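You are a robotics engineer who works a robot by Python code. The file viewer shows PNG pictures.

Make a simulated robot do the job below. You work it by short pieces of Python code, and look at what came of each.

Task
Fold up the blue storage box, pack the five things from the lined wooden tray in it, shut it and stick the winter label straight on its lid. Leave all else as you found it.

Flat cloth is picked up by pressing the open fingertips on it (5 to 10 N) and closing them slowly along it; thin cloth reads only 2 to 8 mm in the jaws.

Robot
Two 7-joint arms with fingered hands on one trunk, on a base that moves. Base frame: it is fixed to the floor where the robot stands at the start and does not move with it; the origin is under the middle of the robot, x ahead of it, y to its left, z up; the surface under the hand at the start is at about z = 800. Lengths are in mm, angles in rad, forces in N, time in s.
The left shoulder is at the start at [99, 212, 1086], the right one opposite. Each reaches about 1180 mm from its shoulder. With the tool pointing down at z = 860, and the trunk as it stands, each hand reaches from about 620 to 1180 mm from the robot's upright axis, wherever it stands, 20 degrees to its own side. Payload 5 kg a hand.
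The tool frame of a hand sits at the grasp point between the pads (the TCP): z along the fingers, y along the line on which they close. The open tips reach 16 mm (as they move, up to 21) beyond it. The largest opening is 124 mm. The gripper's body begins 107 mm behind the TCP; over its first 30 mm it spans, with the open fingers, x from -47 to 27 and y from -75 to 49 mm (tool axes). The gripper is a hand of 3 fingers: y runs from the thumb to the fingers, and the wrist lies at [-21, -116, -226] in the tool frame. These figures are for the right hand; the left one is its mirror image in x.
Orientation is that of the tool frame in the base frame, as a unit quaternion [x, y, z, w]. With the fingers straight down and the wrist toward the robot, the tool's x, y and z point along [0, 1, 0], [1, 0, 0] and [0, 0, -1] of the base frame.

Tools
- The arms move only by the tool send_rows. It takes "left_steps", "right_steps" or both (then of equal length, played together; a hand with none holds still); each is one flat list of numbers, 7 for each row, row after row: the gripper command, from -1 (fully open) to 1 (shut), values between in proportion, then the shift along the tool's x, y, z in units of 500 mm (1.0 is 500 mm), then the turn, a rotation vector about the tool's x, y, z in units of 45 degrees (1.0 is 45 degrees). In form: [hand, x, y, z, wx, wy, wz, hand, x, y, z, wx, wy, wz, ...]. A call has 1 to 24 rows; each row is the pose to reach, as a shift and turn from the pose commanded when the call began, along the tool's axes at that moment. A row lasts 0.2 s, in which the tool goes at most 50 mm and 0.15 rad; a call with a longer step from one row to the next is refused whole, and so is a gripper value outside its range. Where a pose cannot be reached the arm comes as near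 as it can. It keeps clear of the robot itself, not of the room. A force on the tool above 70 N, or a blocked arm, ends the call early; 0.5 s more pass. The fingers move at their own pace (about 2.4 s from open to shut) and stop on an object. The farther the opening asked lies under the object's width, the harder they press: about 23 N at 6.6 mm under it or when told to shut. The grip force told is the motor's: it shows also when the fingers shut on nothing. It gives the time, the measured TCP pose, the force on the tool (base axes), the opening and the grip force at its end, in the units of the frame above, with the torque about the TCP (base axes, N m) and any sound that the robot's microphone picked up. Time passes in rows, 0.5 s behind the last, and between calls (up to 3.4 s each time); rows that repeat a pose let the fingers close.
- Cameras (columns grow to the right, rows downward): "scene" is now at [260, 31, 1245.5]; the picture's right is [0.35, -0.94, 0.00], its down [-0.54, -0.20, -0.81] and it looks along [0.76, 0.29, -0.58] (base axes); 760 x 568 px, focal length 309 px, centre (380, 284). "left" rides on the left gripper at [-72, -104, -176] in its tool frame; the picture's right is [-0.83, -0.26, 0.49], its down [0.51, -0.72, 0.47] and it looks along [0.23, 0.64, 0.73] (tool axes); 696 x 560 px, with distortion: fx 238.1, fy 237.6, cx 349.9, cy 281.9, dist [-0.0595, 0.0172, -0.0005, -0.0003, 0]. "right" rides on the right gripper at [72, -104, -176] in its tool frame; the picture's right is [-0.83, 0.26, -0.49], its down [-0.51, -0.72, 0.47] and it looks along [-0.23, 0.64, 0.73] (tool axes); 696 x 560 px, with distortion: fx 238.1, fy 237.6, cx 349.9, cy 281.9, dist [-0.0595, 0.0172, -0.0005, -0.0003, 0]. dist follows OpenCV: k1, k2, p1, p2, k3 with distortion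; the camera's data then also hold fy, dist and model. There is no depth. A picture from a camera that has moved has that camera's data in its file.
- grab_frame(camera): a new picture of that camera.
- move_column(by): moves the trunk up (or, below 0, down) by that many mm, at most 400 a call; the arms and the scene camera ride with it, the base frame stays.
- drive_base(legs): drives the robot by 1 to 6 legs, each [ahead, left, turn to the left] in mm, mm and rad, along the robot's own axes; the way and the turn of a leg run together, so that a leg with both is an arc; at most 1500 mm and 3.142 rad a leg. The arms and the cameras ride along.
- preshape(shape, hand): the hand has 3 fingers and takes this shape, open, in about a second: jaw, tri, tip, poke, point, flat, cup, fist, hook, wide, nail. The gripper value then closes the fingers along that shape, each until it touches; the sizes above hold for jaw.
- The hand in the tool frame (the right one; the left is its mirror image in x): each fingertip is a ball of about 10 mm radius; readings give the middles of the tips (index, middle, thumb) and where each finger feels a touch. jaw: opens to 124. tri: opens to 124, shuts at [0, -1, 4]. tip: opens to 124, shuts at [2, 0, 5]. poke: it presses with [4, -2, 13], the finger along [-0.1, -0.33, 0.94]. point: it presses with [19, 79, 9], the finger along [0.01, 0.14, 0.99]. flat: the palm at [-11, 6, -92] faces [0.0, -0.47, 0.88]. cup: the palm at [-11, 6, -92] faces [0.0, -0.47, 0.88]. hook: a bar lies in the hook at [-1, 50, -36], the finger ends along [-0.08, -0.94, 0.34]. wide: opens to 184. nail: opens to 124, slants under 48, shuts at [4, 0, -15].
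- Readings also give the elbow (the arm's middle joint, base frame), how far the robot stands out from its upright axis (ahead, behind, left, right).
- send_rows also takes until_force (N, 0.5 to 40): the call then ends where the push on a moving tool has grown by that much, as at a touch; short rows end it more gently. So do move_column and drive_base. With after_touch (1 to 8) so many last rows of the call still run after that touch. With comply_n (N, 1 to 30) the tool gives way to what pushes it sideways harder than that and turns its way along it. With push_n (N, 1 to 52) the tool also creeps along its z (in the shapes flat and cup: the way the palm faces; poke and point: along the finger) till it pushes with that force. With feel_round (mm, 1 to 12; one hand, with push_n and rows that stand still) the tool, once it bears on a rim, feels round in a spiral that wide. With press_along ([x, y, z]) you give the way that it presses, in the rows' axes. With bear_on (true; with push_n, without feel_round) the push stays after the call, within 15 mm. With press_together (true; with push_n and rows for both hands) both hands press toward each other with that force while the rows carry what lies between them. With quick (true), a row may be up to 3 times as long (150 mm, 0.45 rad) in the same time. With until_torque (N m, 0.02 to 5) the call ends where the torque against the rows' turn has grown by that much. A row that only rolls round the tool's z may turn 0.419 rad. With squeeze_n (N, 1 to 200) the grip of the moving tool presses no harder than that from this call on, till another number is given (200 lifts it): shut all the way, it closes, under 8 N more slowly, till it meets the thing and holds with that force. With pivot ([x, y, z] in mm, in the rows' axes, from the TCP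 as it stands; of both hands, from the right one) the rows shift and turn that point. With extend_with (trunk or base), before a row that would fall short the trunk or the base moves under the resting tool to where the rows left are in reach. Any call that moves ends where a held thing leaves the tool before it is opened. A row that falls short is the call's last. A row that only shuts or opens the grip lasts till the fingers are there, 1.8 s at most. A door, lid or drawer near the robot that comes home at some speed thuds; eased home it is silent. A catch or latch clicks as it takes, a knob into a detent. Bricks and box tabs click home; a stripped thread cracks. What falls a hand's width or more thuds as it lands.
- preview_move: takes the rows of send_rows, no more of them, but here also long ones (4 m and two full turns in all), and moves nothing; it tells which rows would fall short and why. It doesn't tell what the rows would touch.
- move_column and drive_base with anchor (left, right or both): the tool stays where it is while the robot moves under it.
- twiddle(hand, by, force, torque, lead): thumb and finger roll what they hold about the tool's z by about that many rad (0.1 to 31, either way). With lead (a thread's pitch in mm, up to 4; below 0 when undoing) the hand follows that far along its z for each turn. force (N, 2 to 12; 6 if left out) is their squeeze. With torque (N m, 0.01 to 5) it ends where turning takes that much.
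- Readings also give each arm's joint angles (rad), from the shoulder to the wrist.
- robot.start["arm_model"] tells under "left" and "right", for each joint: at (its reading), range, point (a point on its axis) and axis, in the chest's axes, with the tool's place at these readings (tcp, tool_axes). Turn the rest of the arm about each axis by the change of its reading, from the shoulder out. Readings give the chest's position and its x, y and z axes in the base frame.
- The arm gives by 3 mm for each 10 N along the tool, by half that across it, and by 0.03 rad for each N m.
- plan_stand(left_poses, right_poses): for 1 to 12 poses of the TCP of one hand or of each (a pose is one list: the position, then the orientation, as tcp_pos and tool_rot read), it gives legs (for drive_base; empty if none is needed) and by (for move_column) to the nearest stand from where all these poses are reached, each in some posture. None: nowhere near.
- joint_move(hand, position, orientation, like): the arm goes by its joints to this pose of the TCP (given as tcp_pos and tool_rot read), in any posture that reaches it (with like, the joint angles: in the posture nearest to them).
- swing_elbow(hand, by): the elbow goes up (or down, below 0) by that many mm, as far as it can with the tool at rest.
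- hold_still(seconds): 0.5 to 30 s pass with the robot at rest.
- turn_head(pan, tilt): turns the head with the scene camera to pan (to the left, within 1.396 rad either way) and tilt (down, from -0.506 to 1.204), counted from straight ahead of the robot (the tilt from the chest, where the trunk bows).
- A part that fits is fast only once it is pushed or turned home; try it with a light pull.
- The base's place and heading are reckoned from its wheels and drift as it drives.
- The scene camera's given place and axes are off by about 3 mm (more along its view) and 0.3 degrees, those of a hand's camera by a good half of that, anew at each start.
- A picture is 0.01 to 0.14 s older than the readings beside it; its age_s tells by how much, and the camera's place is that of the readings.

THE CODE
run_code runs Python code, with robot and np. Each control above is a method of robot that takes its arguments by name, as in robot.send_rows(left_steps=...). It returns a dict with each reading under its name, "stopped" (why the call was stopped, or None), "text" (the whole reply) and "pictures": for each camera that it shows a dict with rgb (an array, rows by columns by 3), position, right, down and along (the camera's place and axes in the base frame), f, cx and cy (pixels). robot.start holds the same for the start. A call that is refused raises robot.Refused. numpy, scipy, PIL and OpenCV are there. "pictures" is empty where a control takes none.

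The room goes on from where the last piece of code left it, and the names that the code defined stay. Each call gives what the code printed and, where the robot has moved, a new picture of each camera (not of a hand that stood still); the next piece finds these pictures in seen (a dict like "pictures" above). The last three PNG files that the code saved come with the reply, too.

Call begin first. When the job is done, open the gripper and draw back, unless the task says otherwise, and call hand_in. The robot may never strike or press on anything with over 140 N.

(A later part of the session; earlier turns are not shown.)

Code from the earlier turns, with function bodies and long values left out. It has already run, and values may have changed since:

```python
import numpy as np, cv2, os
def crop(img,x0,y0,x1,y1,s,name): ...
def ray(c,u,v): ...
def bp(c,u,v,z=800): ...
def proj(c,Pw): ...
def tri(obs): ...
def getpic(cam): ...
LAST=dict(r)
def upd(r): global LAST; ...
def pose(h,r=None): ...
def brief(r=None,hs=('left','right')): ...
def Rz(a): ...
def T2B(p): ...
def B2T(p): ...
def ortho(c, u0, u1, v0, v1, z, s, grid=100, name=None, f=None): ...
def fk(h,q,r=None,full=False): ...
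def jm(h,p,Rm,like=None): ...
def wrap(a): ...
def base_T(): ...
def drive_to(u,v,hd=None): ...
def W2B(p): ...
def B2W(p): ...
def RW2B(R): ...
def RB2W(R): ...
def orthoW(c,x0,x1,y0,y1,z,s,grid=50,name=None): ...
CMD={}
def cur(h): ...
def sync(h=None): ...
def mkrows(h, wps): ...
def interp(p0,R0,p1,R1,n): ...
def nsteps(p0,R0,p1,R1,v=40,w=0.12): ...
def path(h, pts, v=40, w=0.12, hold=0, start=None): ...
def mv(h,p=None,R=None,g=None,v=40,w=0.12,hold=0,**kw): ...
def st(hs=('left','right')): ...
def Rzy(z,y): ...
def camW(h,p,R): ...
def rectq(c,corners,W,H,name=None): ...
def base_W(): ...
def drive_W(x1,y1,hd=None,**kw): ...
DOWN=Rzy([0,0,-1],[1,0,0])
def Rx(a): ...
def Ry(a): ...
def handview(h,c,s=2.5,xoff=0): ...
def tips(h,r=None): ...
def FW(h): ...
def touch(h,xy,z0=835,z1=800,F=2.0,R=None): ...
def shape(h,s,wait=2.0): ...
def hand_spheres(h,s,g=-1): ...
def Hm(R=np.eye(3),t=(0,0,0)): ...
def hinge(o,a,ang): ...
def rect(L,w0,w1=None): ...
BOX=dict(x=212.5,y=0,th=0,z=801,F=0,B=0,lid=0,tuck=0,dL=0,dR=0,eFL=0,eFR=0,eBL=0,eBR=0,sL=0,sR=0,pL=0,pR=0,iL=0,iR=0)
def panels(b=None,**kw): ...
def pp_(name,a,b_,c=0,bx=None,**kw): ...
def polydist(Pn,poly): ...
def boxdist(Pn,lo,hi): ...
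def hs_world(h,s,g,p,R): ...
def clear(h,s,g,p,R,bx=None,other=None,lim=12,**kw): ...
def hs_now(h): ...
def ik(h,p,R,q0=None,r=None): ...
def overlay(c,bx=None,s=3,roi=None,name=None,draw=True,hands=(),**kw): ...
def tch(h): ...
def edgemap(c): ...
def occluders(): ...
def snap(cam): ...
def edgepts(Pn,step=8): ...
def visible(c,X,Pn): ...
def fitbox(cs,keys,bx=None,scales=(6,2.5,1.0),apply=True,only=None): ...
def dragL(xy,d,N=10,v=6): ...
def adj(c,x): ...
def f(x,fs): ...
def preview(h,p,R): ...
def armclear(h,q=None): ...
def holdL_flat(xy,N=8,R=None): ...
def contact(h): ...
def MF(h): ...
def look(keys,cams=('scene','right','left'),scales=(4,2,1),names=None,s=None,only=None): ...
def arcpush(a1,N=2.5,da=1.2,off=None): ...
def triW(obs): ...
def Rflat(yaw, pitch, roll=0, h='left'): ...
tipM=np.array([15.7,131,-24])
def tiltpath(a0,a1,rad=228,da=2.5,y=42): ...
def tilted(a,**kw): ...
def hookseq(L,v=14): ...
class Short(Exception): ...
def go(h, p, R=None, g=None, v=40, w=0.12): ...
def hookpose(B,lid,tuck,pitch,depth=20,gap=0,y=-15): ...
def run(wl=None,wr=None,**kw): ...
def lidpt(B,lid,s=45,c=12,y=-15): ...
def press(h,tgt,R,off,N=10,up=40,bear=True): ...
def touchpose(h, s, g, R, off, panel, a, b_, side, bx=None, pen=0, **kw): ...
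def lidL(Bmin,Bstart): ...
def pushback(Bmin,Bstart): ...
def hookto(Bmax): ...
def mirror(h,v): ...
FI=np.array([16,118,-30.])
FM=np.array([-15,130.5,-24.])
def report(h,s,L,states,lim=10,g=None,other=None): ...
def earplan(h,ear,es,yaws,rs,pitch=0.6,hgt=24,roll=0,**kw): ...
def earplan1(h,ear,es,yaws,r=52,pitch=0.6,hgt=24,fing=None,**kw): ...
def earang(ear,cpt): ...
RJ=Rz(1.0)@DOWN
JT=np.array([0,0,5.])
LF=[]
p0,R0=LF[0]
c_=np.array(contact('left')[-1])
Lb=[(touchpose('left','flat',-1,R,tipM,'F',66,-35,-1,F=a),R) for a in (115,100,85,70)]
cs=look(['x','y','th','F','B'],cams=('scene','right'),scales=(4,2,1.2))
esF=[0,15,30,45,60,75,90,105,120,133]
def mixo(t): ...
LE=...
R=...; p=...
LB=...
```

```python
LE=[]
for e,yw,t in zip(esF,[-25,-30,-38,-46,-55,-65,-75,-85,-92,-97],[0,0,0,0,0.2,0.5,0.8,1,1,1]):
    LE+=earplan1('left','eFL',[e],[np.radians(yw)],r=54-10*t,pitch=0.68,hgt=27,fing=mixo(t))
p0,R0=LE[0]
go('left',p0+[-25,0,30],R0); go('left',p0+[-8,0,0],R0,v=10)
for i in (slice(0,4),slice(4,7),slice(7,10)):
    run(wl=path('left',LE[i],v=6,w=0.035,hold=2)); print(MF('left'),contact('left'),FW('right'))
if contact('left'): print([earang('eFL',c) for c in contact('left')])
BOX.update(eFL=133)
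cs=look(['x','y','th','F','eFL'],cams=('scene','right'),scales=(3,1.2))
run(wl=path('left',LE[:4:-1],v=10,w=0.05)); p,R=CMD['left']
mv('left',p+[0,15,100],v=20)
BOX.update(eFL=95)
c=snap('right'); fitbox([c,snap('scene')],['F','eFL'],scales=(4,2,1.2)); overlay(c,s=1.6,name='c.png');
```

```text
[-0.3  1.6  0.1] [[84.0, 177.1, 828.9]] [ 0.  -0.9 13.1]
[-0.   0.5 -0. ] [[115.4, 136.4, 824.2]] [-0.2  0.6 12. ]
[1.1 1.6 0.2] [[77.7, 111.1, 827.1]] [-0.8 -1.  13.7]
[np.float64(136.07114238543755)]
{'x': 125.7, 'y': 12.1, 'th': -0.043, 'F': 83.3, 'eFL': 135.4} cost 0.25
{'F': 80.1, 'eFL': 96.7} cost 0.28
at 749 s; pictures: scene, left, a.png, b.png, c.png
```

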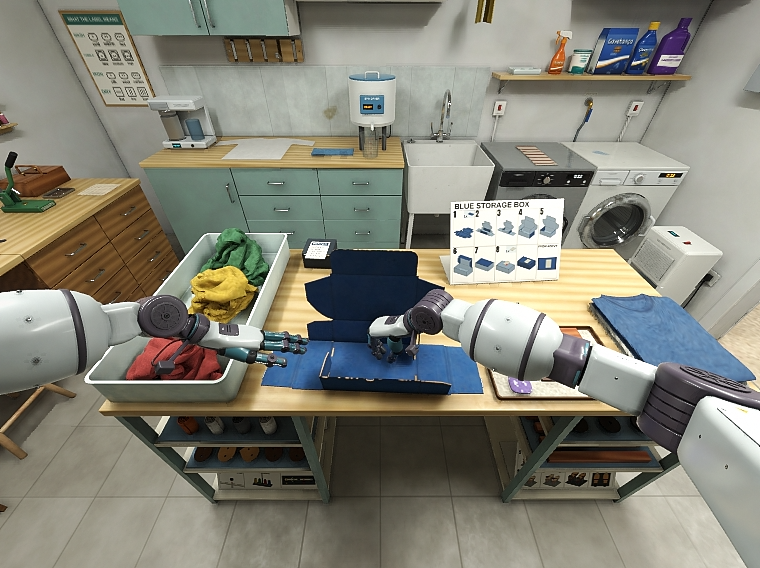

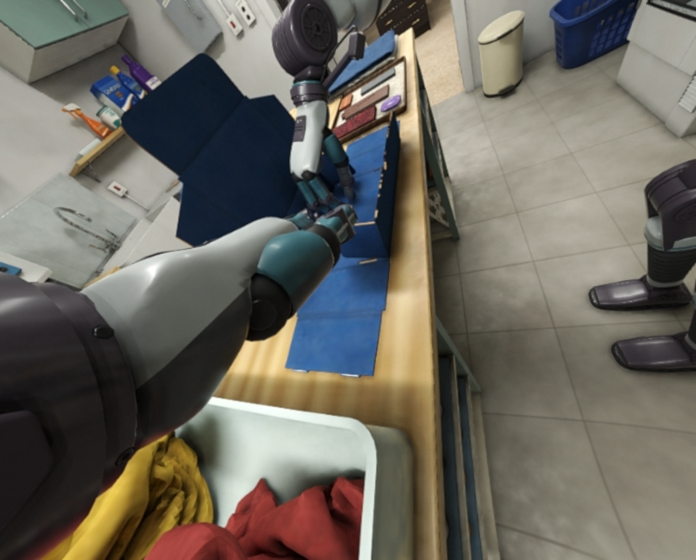

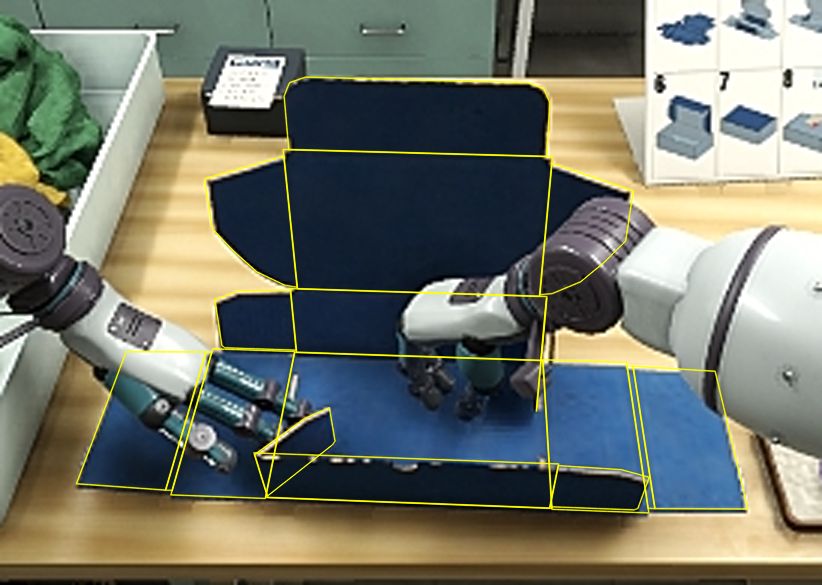

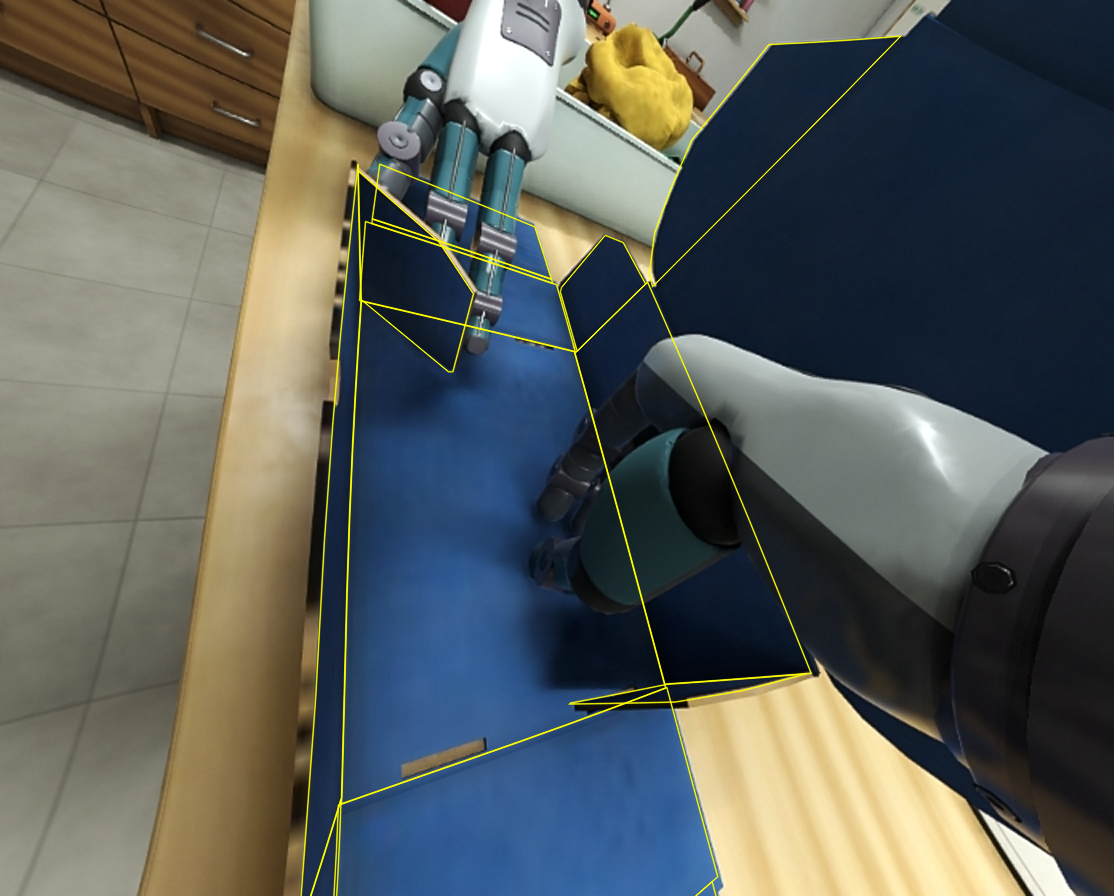

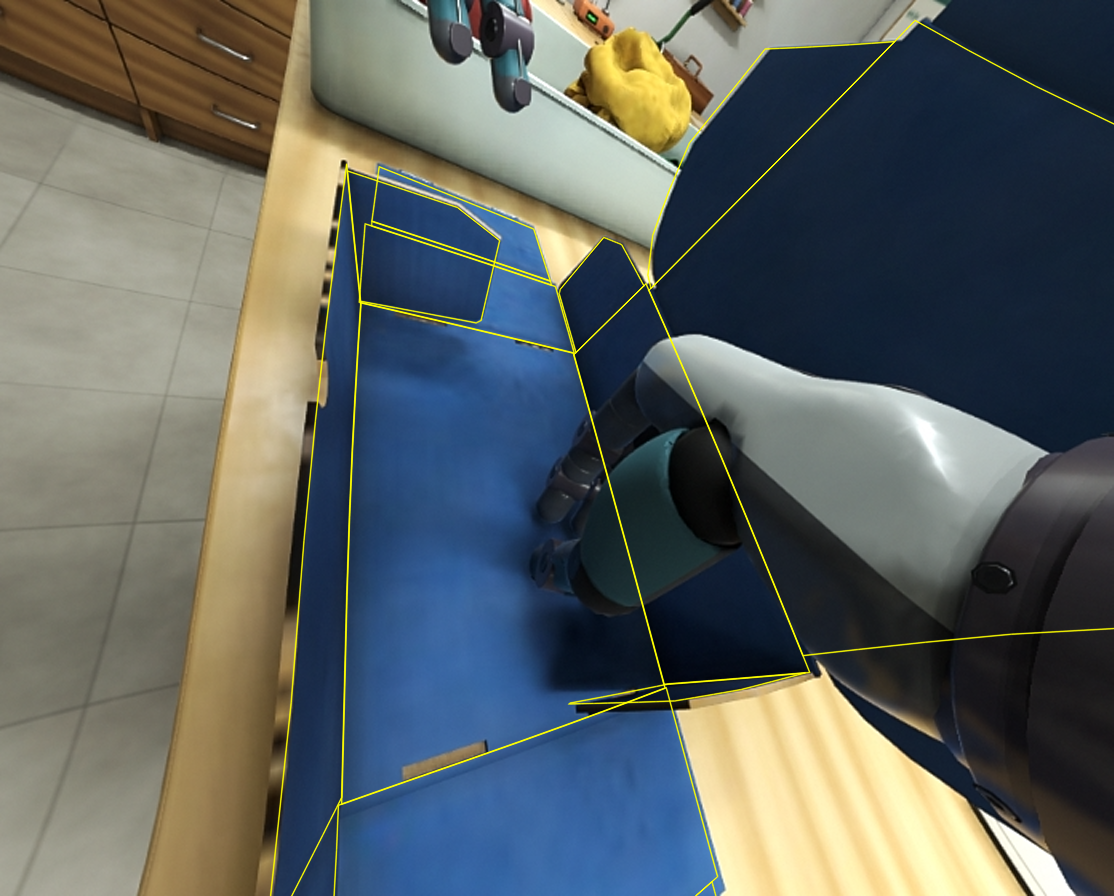

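```python
def pathclear(h,s,L,g=-1,lim=8,n=6,**kw):
    o=hs_now('left' if h=='right' else 'right'); worst={}
    for (p0,R0),(p1,R1) in zip(L[:-1],L[1:]):
        for p,R in interp(np.array(p0,float),R0,p1,R1,n):
            for k,v in clear(h,s,g,p,R,other=o,lim=lim,**kw).items():
                if k not in worst or v[0]<worst[k][0]: worst[k]=v
    return worst
LB=[]
for e,yw,t,pit in zip(esF,[-92,-90,-88,-85,-82,-82,-82,-82,-82,-80],[1,1,1,0.8,0.6,0.3,0,0,0,0],[.82,.82,.82,.8,.76,.72,.68,.68,.68,.68]):
    LB+=earplan1('left','eBL',[e],[np.radians(yw)],r=48+4*t,pitch=pit,hgt=27,fing=mixo(t),B=84)
report('left','flat',LB,[{'eBL':e,'B':84} for e in esF])
p0,R0=LB[0]
AP=[CMD['left'],(p0+[-90,50,90],R0),(p0+[25,50,70],R0),(p0+[18,5,8],R0),(p0+[12,0,0],R0)]
print(pathclear('left','flat',AP,lim=15))
```

```text
{'eBL': 0, 'B': 84} [252.9 305.8 810.8] ik 0.0 m 0.72 5 {'basket': 80} {'eBL': (0.3, 'idx2'), 'table': (9.5, 'mid3')}
{'eBL': 15, 'B': 84} [232.6 308.3 812.5] ik 0.0 m 0.74 5 {'basket': 81} {'eBL': (0.3, 'idx3')}
{'eBL': 30, 'B': 84} [214.6 306.8 813.9] ik 0.0 m 0.76 5 {'basket': 83} {'eBL': (0.3, 'idx3')}
{'eBL': 45, 'B': 84} [192.3 305.1 813.9] ik 0.0 m 0.77 5 {'basket': 81} {'eBL': (0.3, 'idx3')}
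{'eBL': 60, 'B': 84} [169.1 298.2 811.4] ik 0.0 m 0.76 5 {'basket': 74} {'eBL': (0.3, 'idx3')}
{'eBL': 75, 'B': 84} [150.6 286.3 809.2] ik 0.0 m 0.75 5 {'basket': 68} {'eBL': (0.3, 'idx3')}
{'eBL': 90, 'B': 84} [136.7 274.  806.3] ik 0.0 m 0.72 5 {'basket': 60} {'eBL': (0.3, 'mid3')}
{'eBL': 105, 'B': 84} [134.9 261.3 806.4] ik 0.0 m 0.74 5 {'basket': 61} {'eBL': (0.3, 'mid3')}
{'eBL': 120, 'B': 84} [136.5 248.5 806.2] ik 0.0 m 0.75 5 {'basket': 60} {'eFL': (6.6, 'idx3'), 'eBL': (0.3, 'mid3')}
{'eBL': 133, 'B': 84} [136.1 236.9 805.7] ik 0.0 m 0.77 5 {'basket': 60} {'eBL': (0.2, 'mid3')}
{'eBL': (10.2, 'idx2'), 'table': (9.5, 'mid3')}
at 749 s; pictures: none, as the robot has not moved
```

```python
sync('left')
run(wl=path('left',AP[1:3],v=25,hold=1)); sync('left'); go('left',*AP[3],v=15); go('left',*AP[4],v=8)
for i in (slice(0,4),slice(4,7),slice(7,10)):
    run(wl=path('left',LB[i],v=6,w=0.035,hold=2)); print(MF('left'),contact('left'),FW('right'))
if contact('left'): print([earang('eBL',c) for c in contact('left')])
BOX.update(eBL=133)
cs=look(['x','y','th','B','eBL'],cams=('scene','right'),scales=(3,1.2))
run(wl=path('left',LB[:4:-1],v=10,w=0.05)); p,R=CMD['left']
mv('left',p+[-40,15,100],v=20)
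BOX.update(eBL=95)
c=snap('right'); fitbox([c,snap('scene')],['F','B','eFL','eBL'],scales=(4,2,1.2)); overlay(c,s=1.6,name='c.png');
```

```text
[ 1.1  0.7 -0.4] [[180.0, 170.8, 832.2]] [ 0.4 -0.1 12.7]
[ 0.3  0.9 -0.1] [[165.2, 136.9, 828.4]] [ 0.1  0.8 12.3]
[-0.6  1.  -0.2] [[180.4, 100.1, 830.9]] [-0.6 -0.6 14.5]
[np.float64(136.5200695566)]
{'x': 123.8, 'y': 12.6, 'th': -0.0454, 'B': 87.3, 'eBL': 139.7} cost 0.28
{'F': 81.6, 'B': 86.6, 'eFL': 95.3, 'eBL': 94.4} cost 0.26
at 769 s; pictures: scene, left, a.png, b.png, c.png
```

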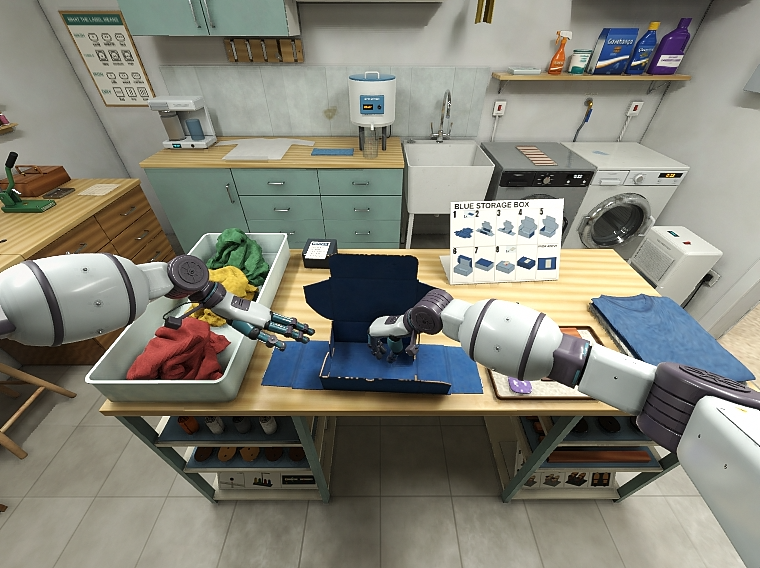

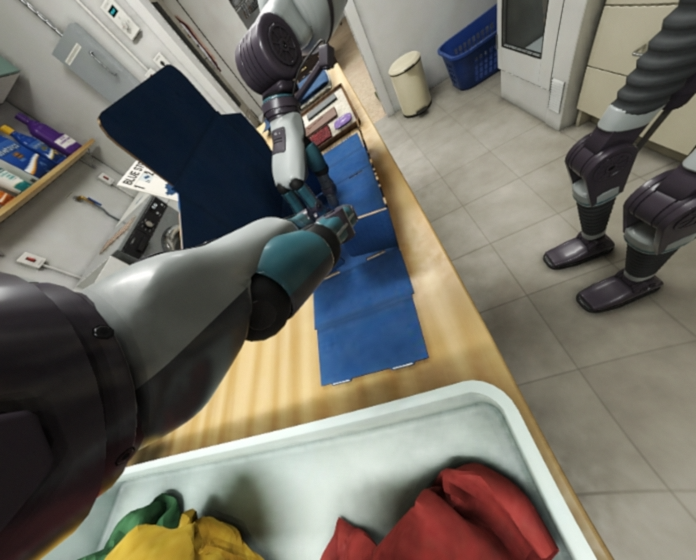

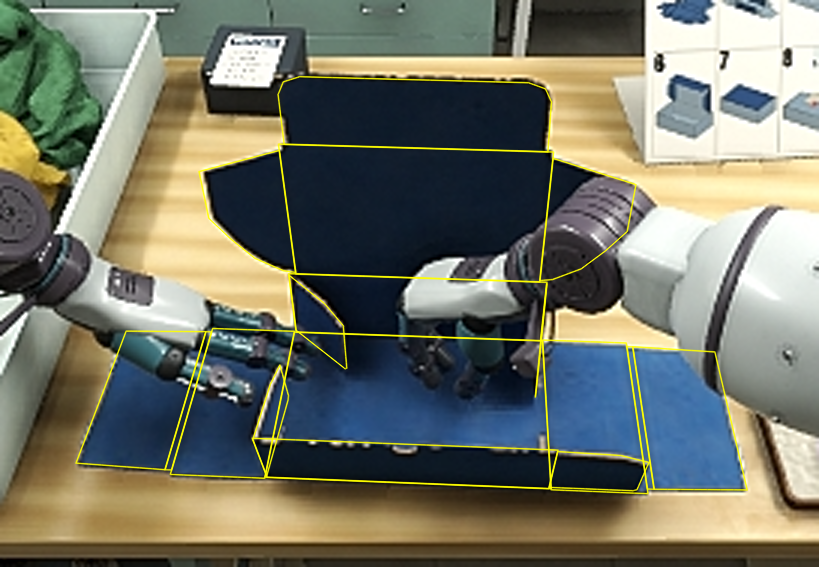

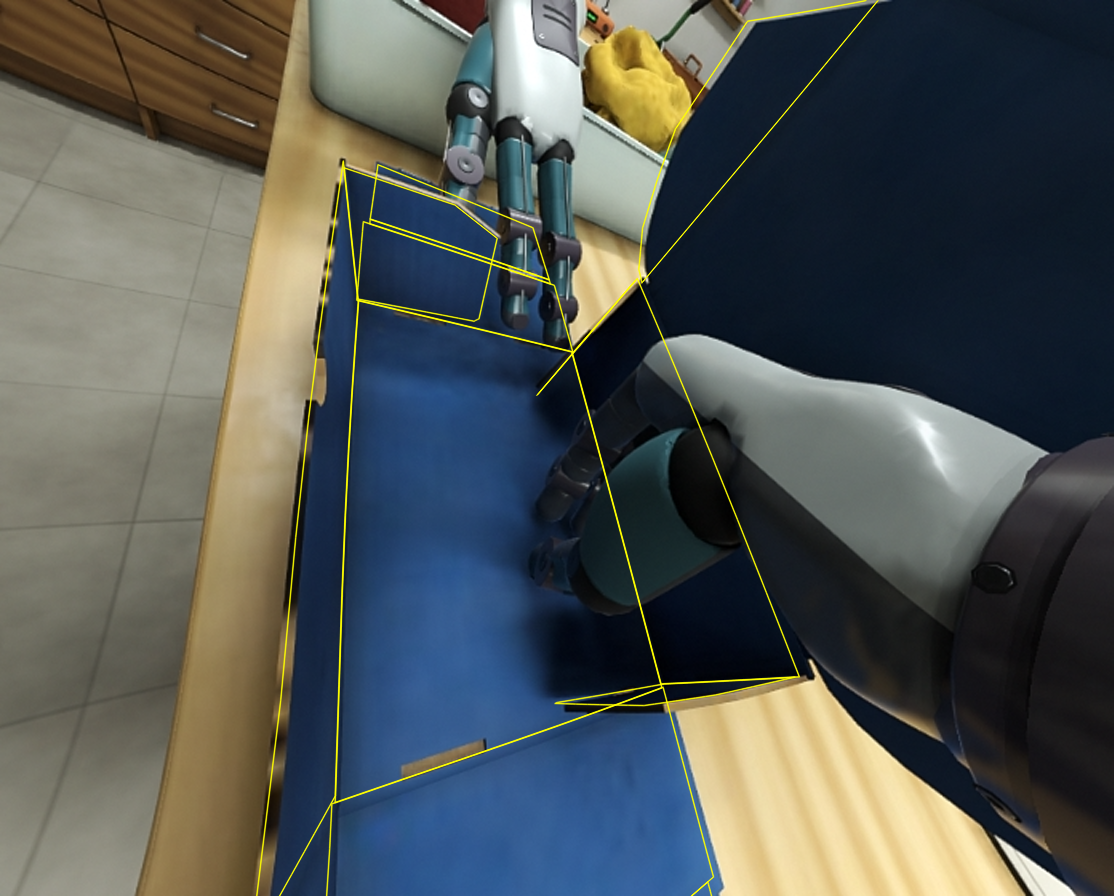

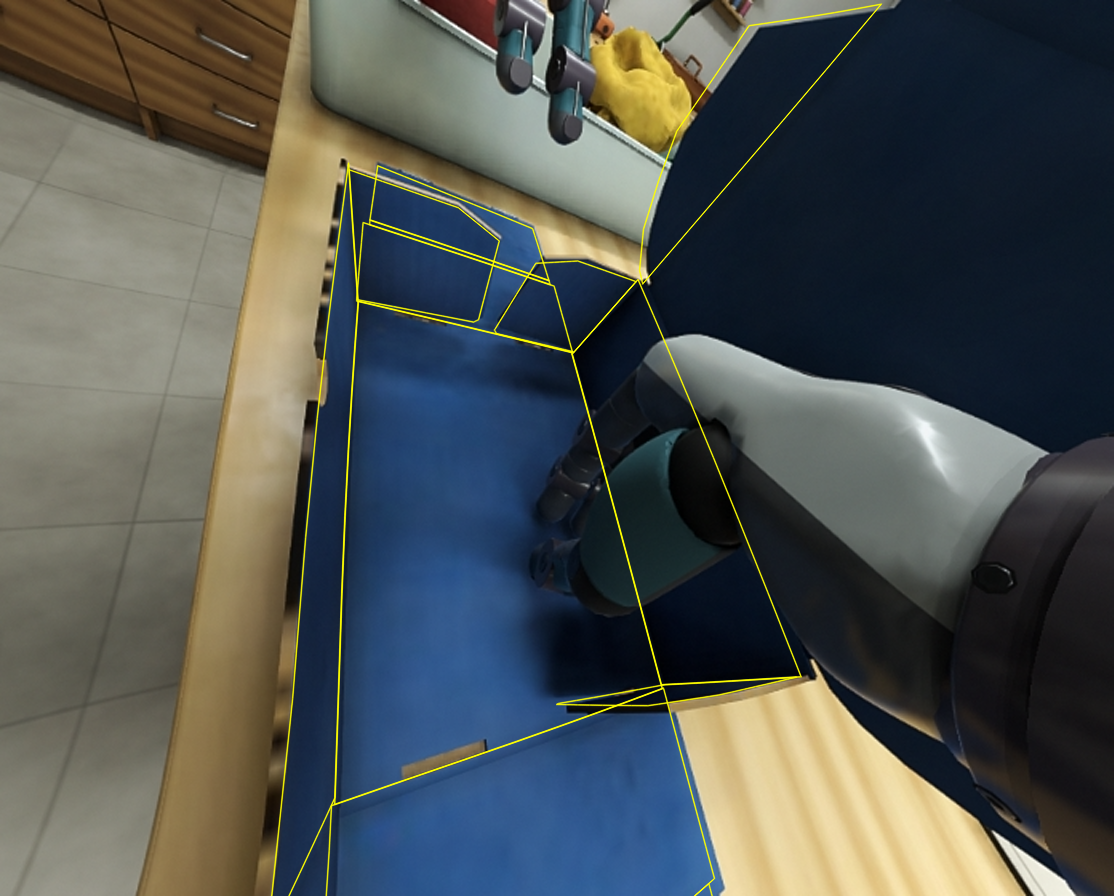

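```python
mv('right',CMD['right'][0]+[0,0,20],v=8); sync('right'); mv('right',CMD['right'][0]+[-15,0,110],v=25); mv('right',[40,-280,990])
shape('right','flat',0.5)
go('left',[70,230,1000],Rz(-1.0)@DOWN)
shape('left','jaw',2.5); mv('left',g=0.8,hold=9); print(LAST['left_fingertips'],LAST['right_fingertips'])
cs={k:snap(k) for k in('scene','right')}; fitbox(list(cs.values()),['x','y','th','B','F','eBR'],scales=(3,1.2))
RJL=Rz(-1.05)@DOWN
pJL=np.array([142,45,812])-RJL@JT
print(clear('left','jaw',0.8,pJL,RJL,lim=25))
LR=[]
for e,yw,t in zip(esF,[25,30,38,46,55,65,75,85,92,97],[0,0,0,0,0.2,0.5,0.8,1,1,1]):
    LR+=earplan1('right','eFR',[e],[np.radians(yw)],r=54-12*t,pitch=0.65,hgt=27,fing=mixo(t))
report('right','flat',LR,[{'eFR':e} for e in esF],other=hs_world('left','jaw',0.8,pJL,RJL))
```

```text
[[-8.4, 15.1, 5.1], [15.2, 15.7, 5.1], [-0.5, -16.6, 4.6]] [[16.0, 119.0, -30.1], [-15.5, 131.0, -24.6], [50.9, 68.6, -57.7]]
{'x': 125.9, 'y': 11.6, 'th': -0.0451, 'B': 85.9, 'F': 79.1, 'eBR': 98.2} cost 0.21
{'base': (-0.2, 'idx3'), 'B': (19.1, 'mid1'), 'lid': (24.4, 'mid1'), 'table': (2.5, 'idx3')}
{'eFR': 0} [-104.4 -204.7  794.9] ik 0.0 m 0.29 4 {} {'eFR': (0.2, 'mid3')}
{'eFR': 15} [ -86.4 -217.   797.7] ik 0.0 m 0.33 4 {} {'eFR': (0.3, 'mid3')}
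{'eFR': 30} [ -64.1 -231.   800.3] ik 0.0 m 0.4 4 {} {'eFR': (0.3, 'mid3')}
{'eFR': 45} [ -40.6 -240.   802.8] ik 0.0 m 0.48 4 {} {'eFR': (0.3, 'mid3')}
{'eFR': 60} [ -11.9 -247.7  803.2] ik 0.0 m 0.58 4 {} {'eFR': (0.3, 'mid3')}
{'eFR': 75} [  21.2 -250.6  802.4] ik 0.0 m 0.71 4 {} {'eFR': (0.3, 'mid3')}
{'eFR': 90} [  53.7 -245.3  801.1] ik 0.0 m 0.85 4 {} {'eFR': (0.3, 'mid3')}
{'eFR': 105} [  81.3 -232.5  800. ] ik 0.0 m 0.97 6 {} {'eFR': (0.3, 'mid3')}
{'eFR': 120} [  93.8 -216.4  799.6] ik 0.0 m 0.88 6 {} {'eFR': (0.2, 'idx3')}
{'eFR': 133} [ 100.6 -204.9  798.9] ik 0.0 m 0.82 6 {} {'eFR': (0.1, 'idx3')}
at 786 s; pictures: scene, right, left
```

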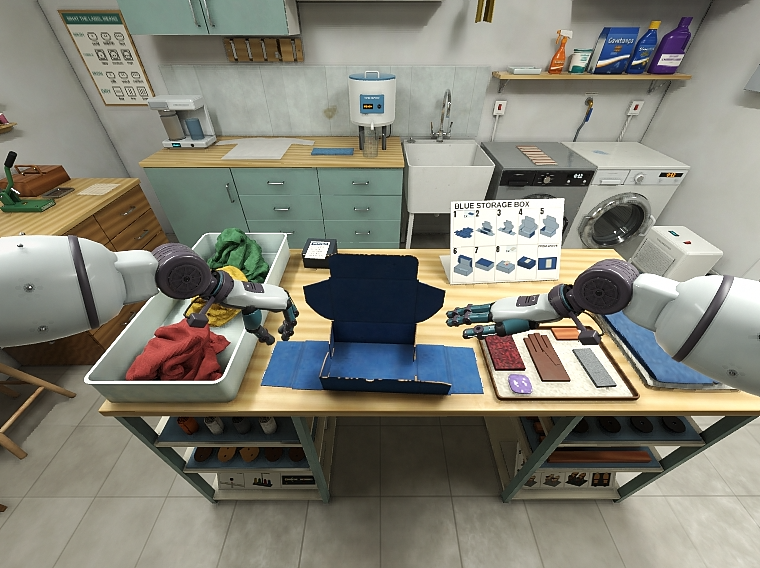

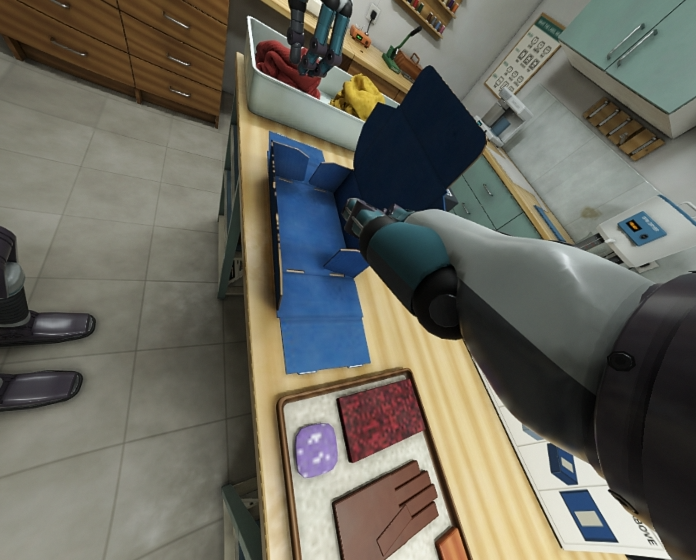

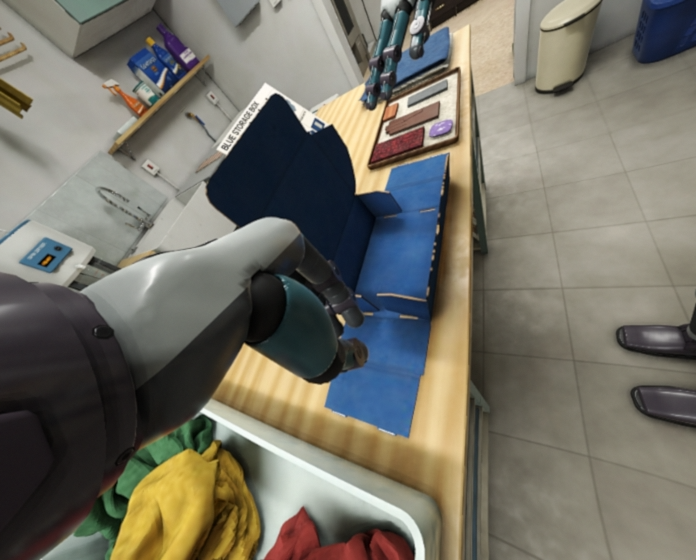

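```python
go('left',[110,60,960],RJL)
press('left',[142,45,812],RJL,JT,N=13,up=80)
p0,R0=LR[0]
mv('right',[-60,-250,930],Rflat(0.7,0.65))
go('right',p0+[-25,0,30],R0); go('right',p0+[-8,0,0],R0,v=10)
for i in (slice(0,4),slice(4,7),slice(7,10)):
    run(wr=path('right',LR[i],v=6,w=0.035,hold=2)); print(MF('right'),contact('right'),FW('left'))
if contact('right'): print([earang('eFR',c) for c in contact('right')])
run(wr=path('right',LR[:4:-1],v=10,w=0.05)); p,R=CMD['right']
mv('right',p+[-20,-25,110],v=20)
BOX.update(eFR=95)
cs=look(['x','y','th','F','B','eFR','eBR'],cams=('scene','right','left'),scales=(3,1.2))
```

```text
left [ 0.1  2.1 11.3] [[136.6, 22.2, 803.0], [125.6, 61.3, 804.1]] {}
[-0.7 -1.  -0.2] [[72.3, -155.2, 835.0]] [ 0.8 -0.1 13.5]
[-0.4 -0.7 -0.3] [[99.9, -113.8, 831.3]] [ 0.2 -0.5 13.8]
[ 0.8 -1.8  0.2] [[64.7, -84.5, 834.9]] [-0.2 -0.3 14.2]
[np.float64(132.27514404299717)]
{'x': 127.5, 'y': 13.9, 'th': -0.0441, 'F': 83.8, 'B': 86.3, 'eFR': 96.2, 'eBR': 97.9} cost 0.31
at 818 s; pictures: scene, right, left, a.png, b.png, c.png
```

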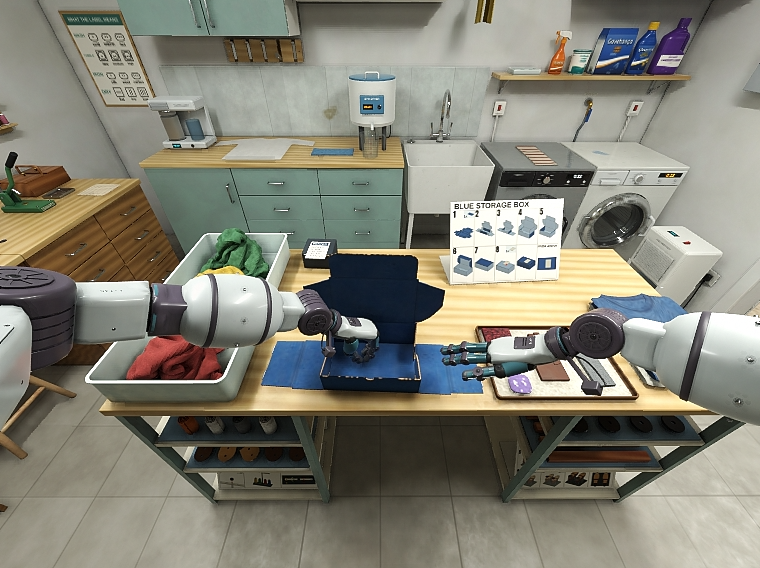

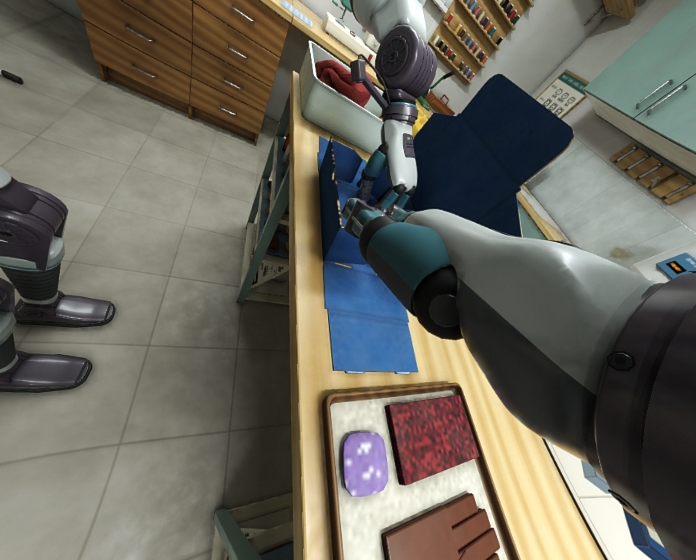

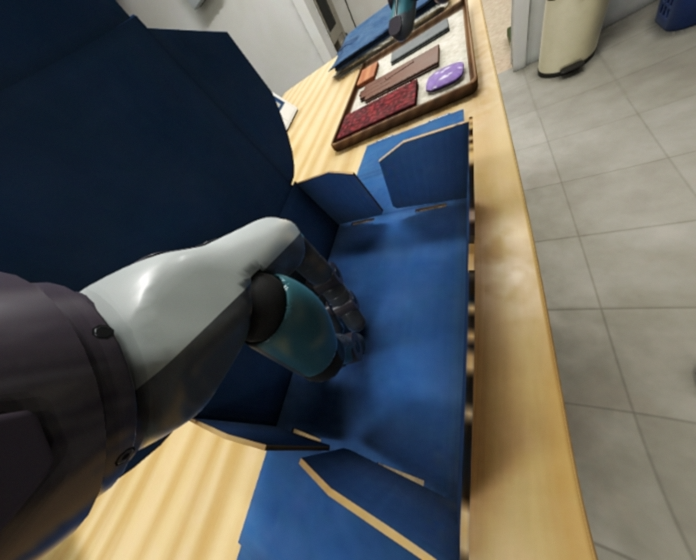

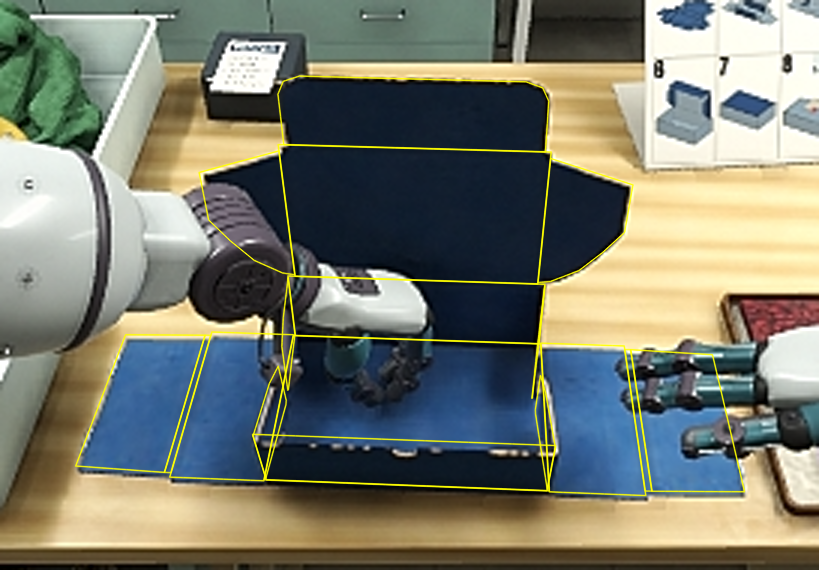

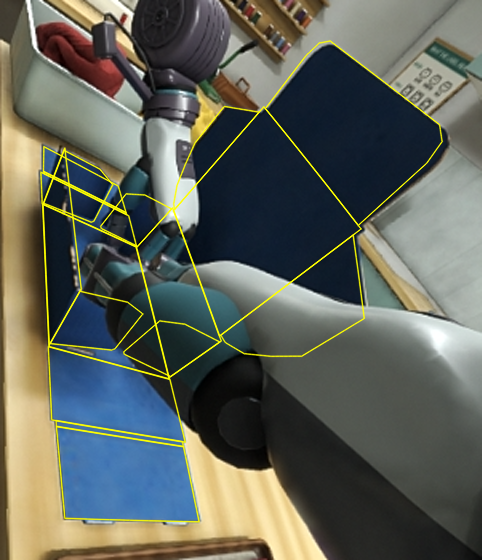

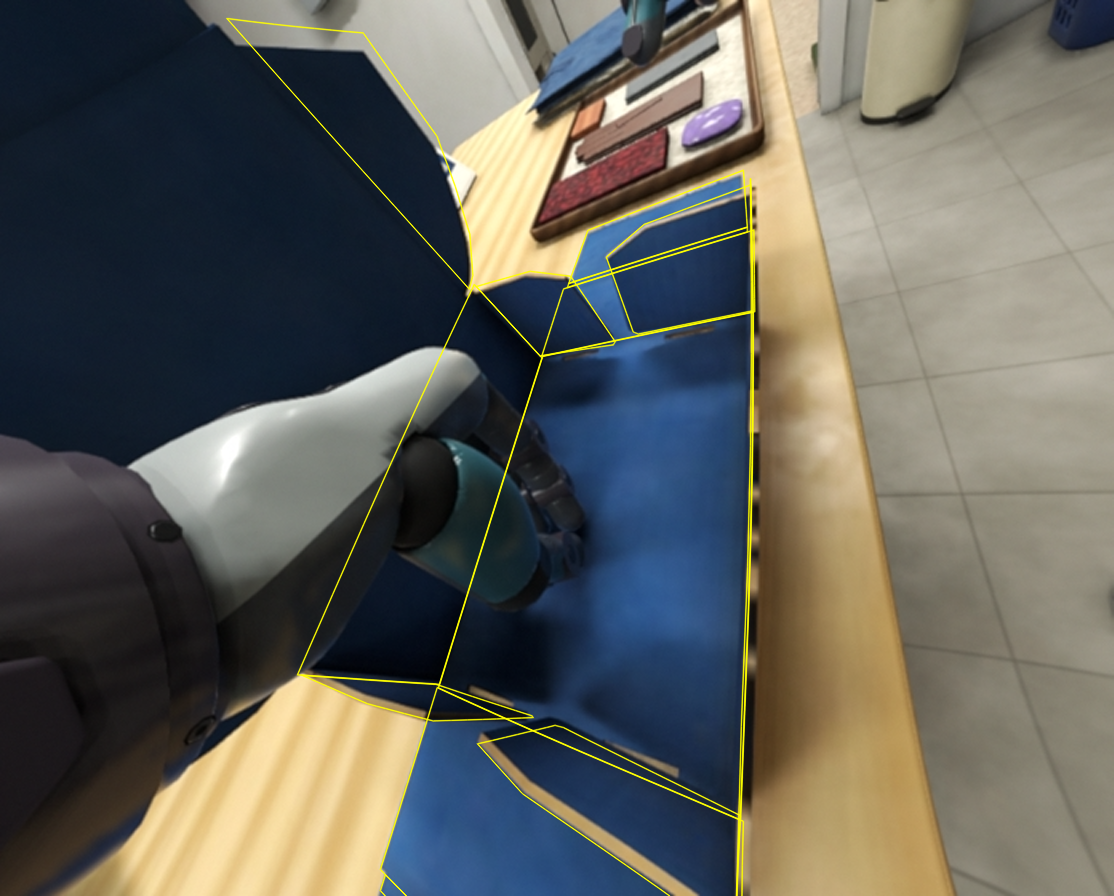

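```python
BOX.update(x=126,y=12,F=80)
mv('left',CMD['left'][0]+[0,0,10],v=5); sync('left')
RY=Rz(-np.pi/2)@DOWN
mv('left',[115,15,825],RY,v=8,w=0.06); mv('left',g=-0.3,hold=8); print(tips('left'))
pT=touchpose('left','jaw',-0.3,RY,JT,'F',20,0,1); print(pT,clear('left','jaw',-0.3,pT,RY,lim=15))
C,r_,N=hs_world('left','jaw',-0.3,pT,RY); T=panels()['F'][0]; Lc=(C-T[:3,3])@T[:3,:3]
for nm in np.unique(N):
    m=(N==nm)&(Lc[:,0]<90)
    if m.any(): print(nm,(Lc[m,2]-r_[m]).min().round(1),end='; ')
```

```text
[[107.6 -34.8 821.3]
 [131.4 -34.8 822.4]
 [116.4  66.  823.3]]
[ 56.9  15.1 828.7] {'base': (11.5, 'mid3'), 'F': (0.3, 'idx3'), 'table': (14.2, 'mid3')}
idx1 7.6; idx2 3.2; idx3 1.5; mid1 33.1; mid2 27.5; mid3 24.7; th1 7.4; th2 6.1; th3 5.0;
at 826 s; pictures: scene, left
```

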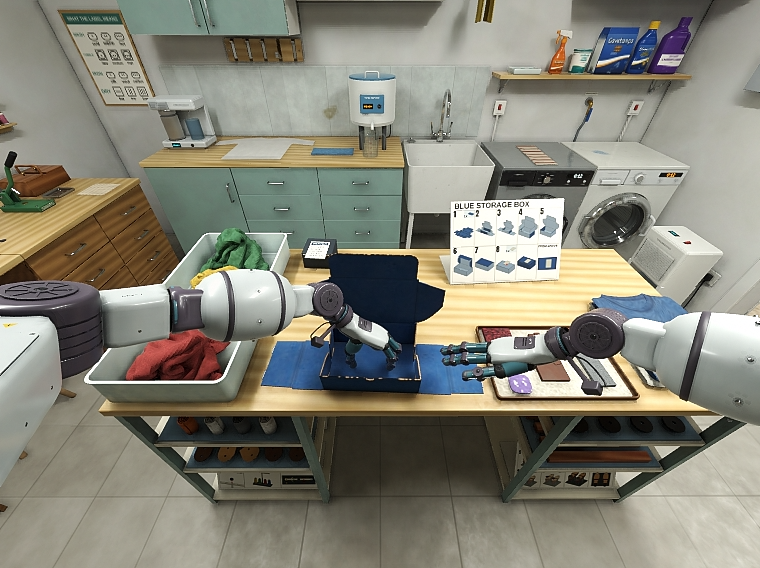

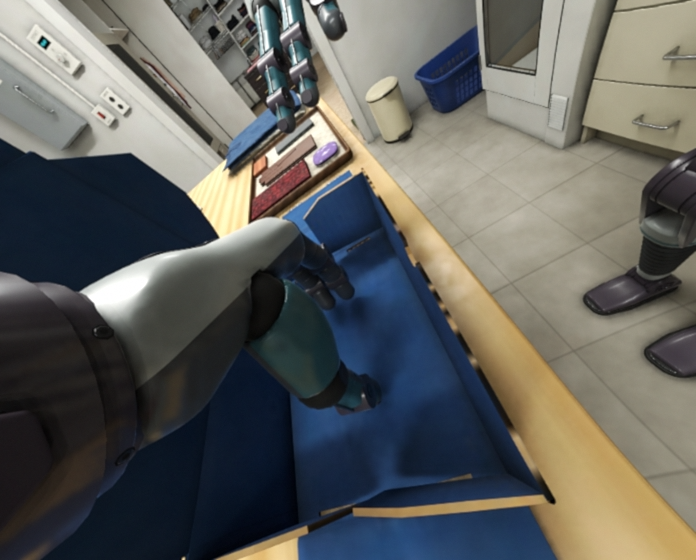

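```python
RY2=Rz(0.08)@RY
mv('left',[70,15,823],RY2,v=8)
mv('left',[-36,15,823],RY2,v=6,hold=2); print(MF('left'),contact('left'))
mv('left',[-15,15,823],RY2,v=6,hold=1)
BOX.update(x=33,th=0)
cs=look(['x','y','th','F','B'],cams=('scene','right'),scales=(6,3,1.2))
```

```text
[ 0.3 -0.3  0. ] None
{'x': 29.9, 'y': 14.2, 'th': 0.0051, 'F': 80.9, 'B': 85.8} cost 0.27
at 833 s; pictures: scene, left, a.png, b.png
```

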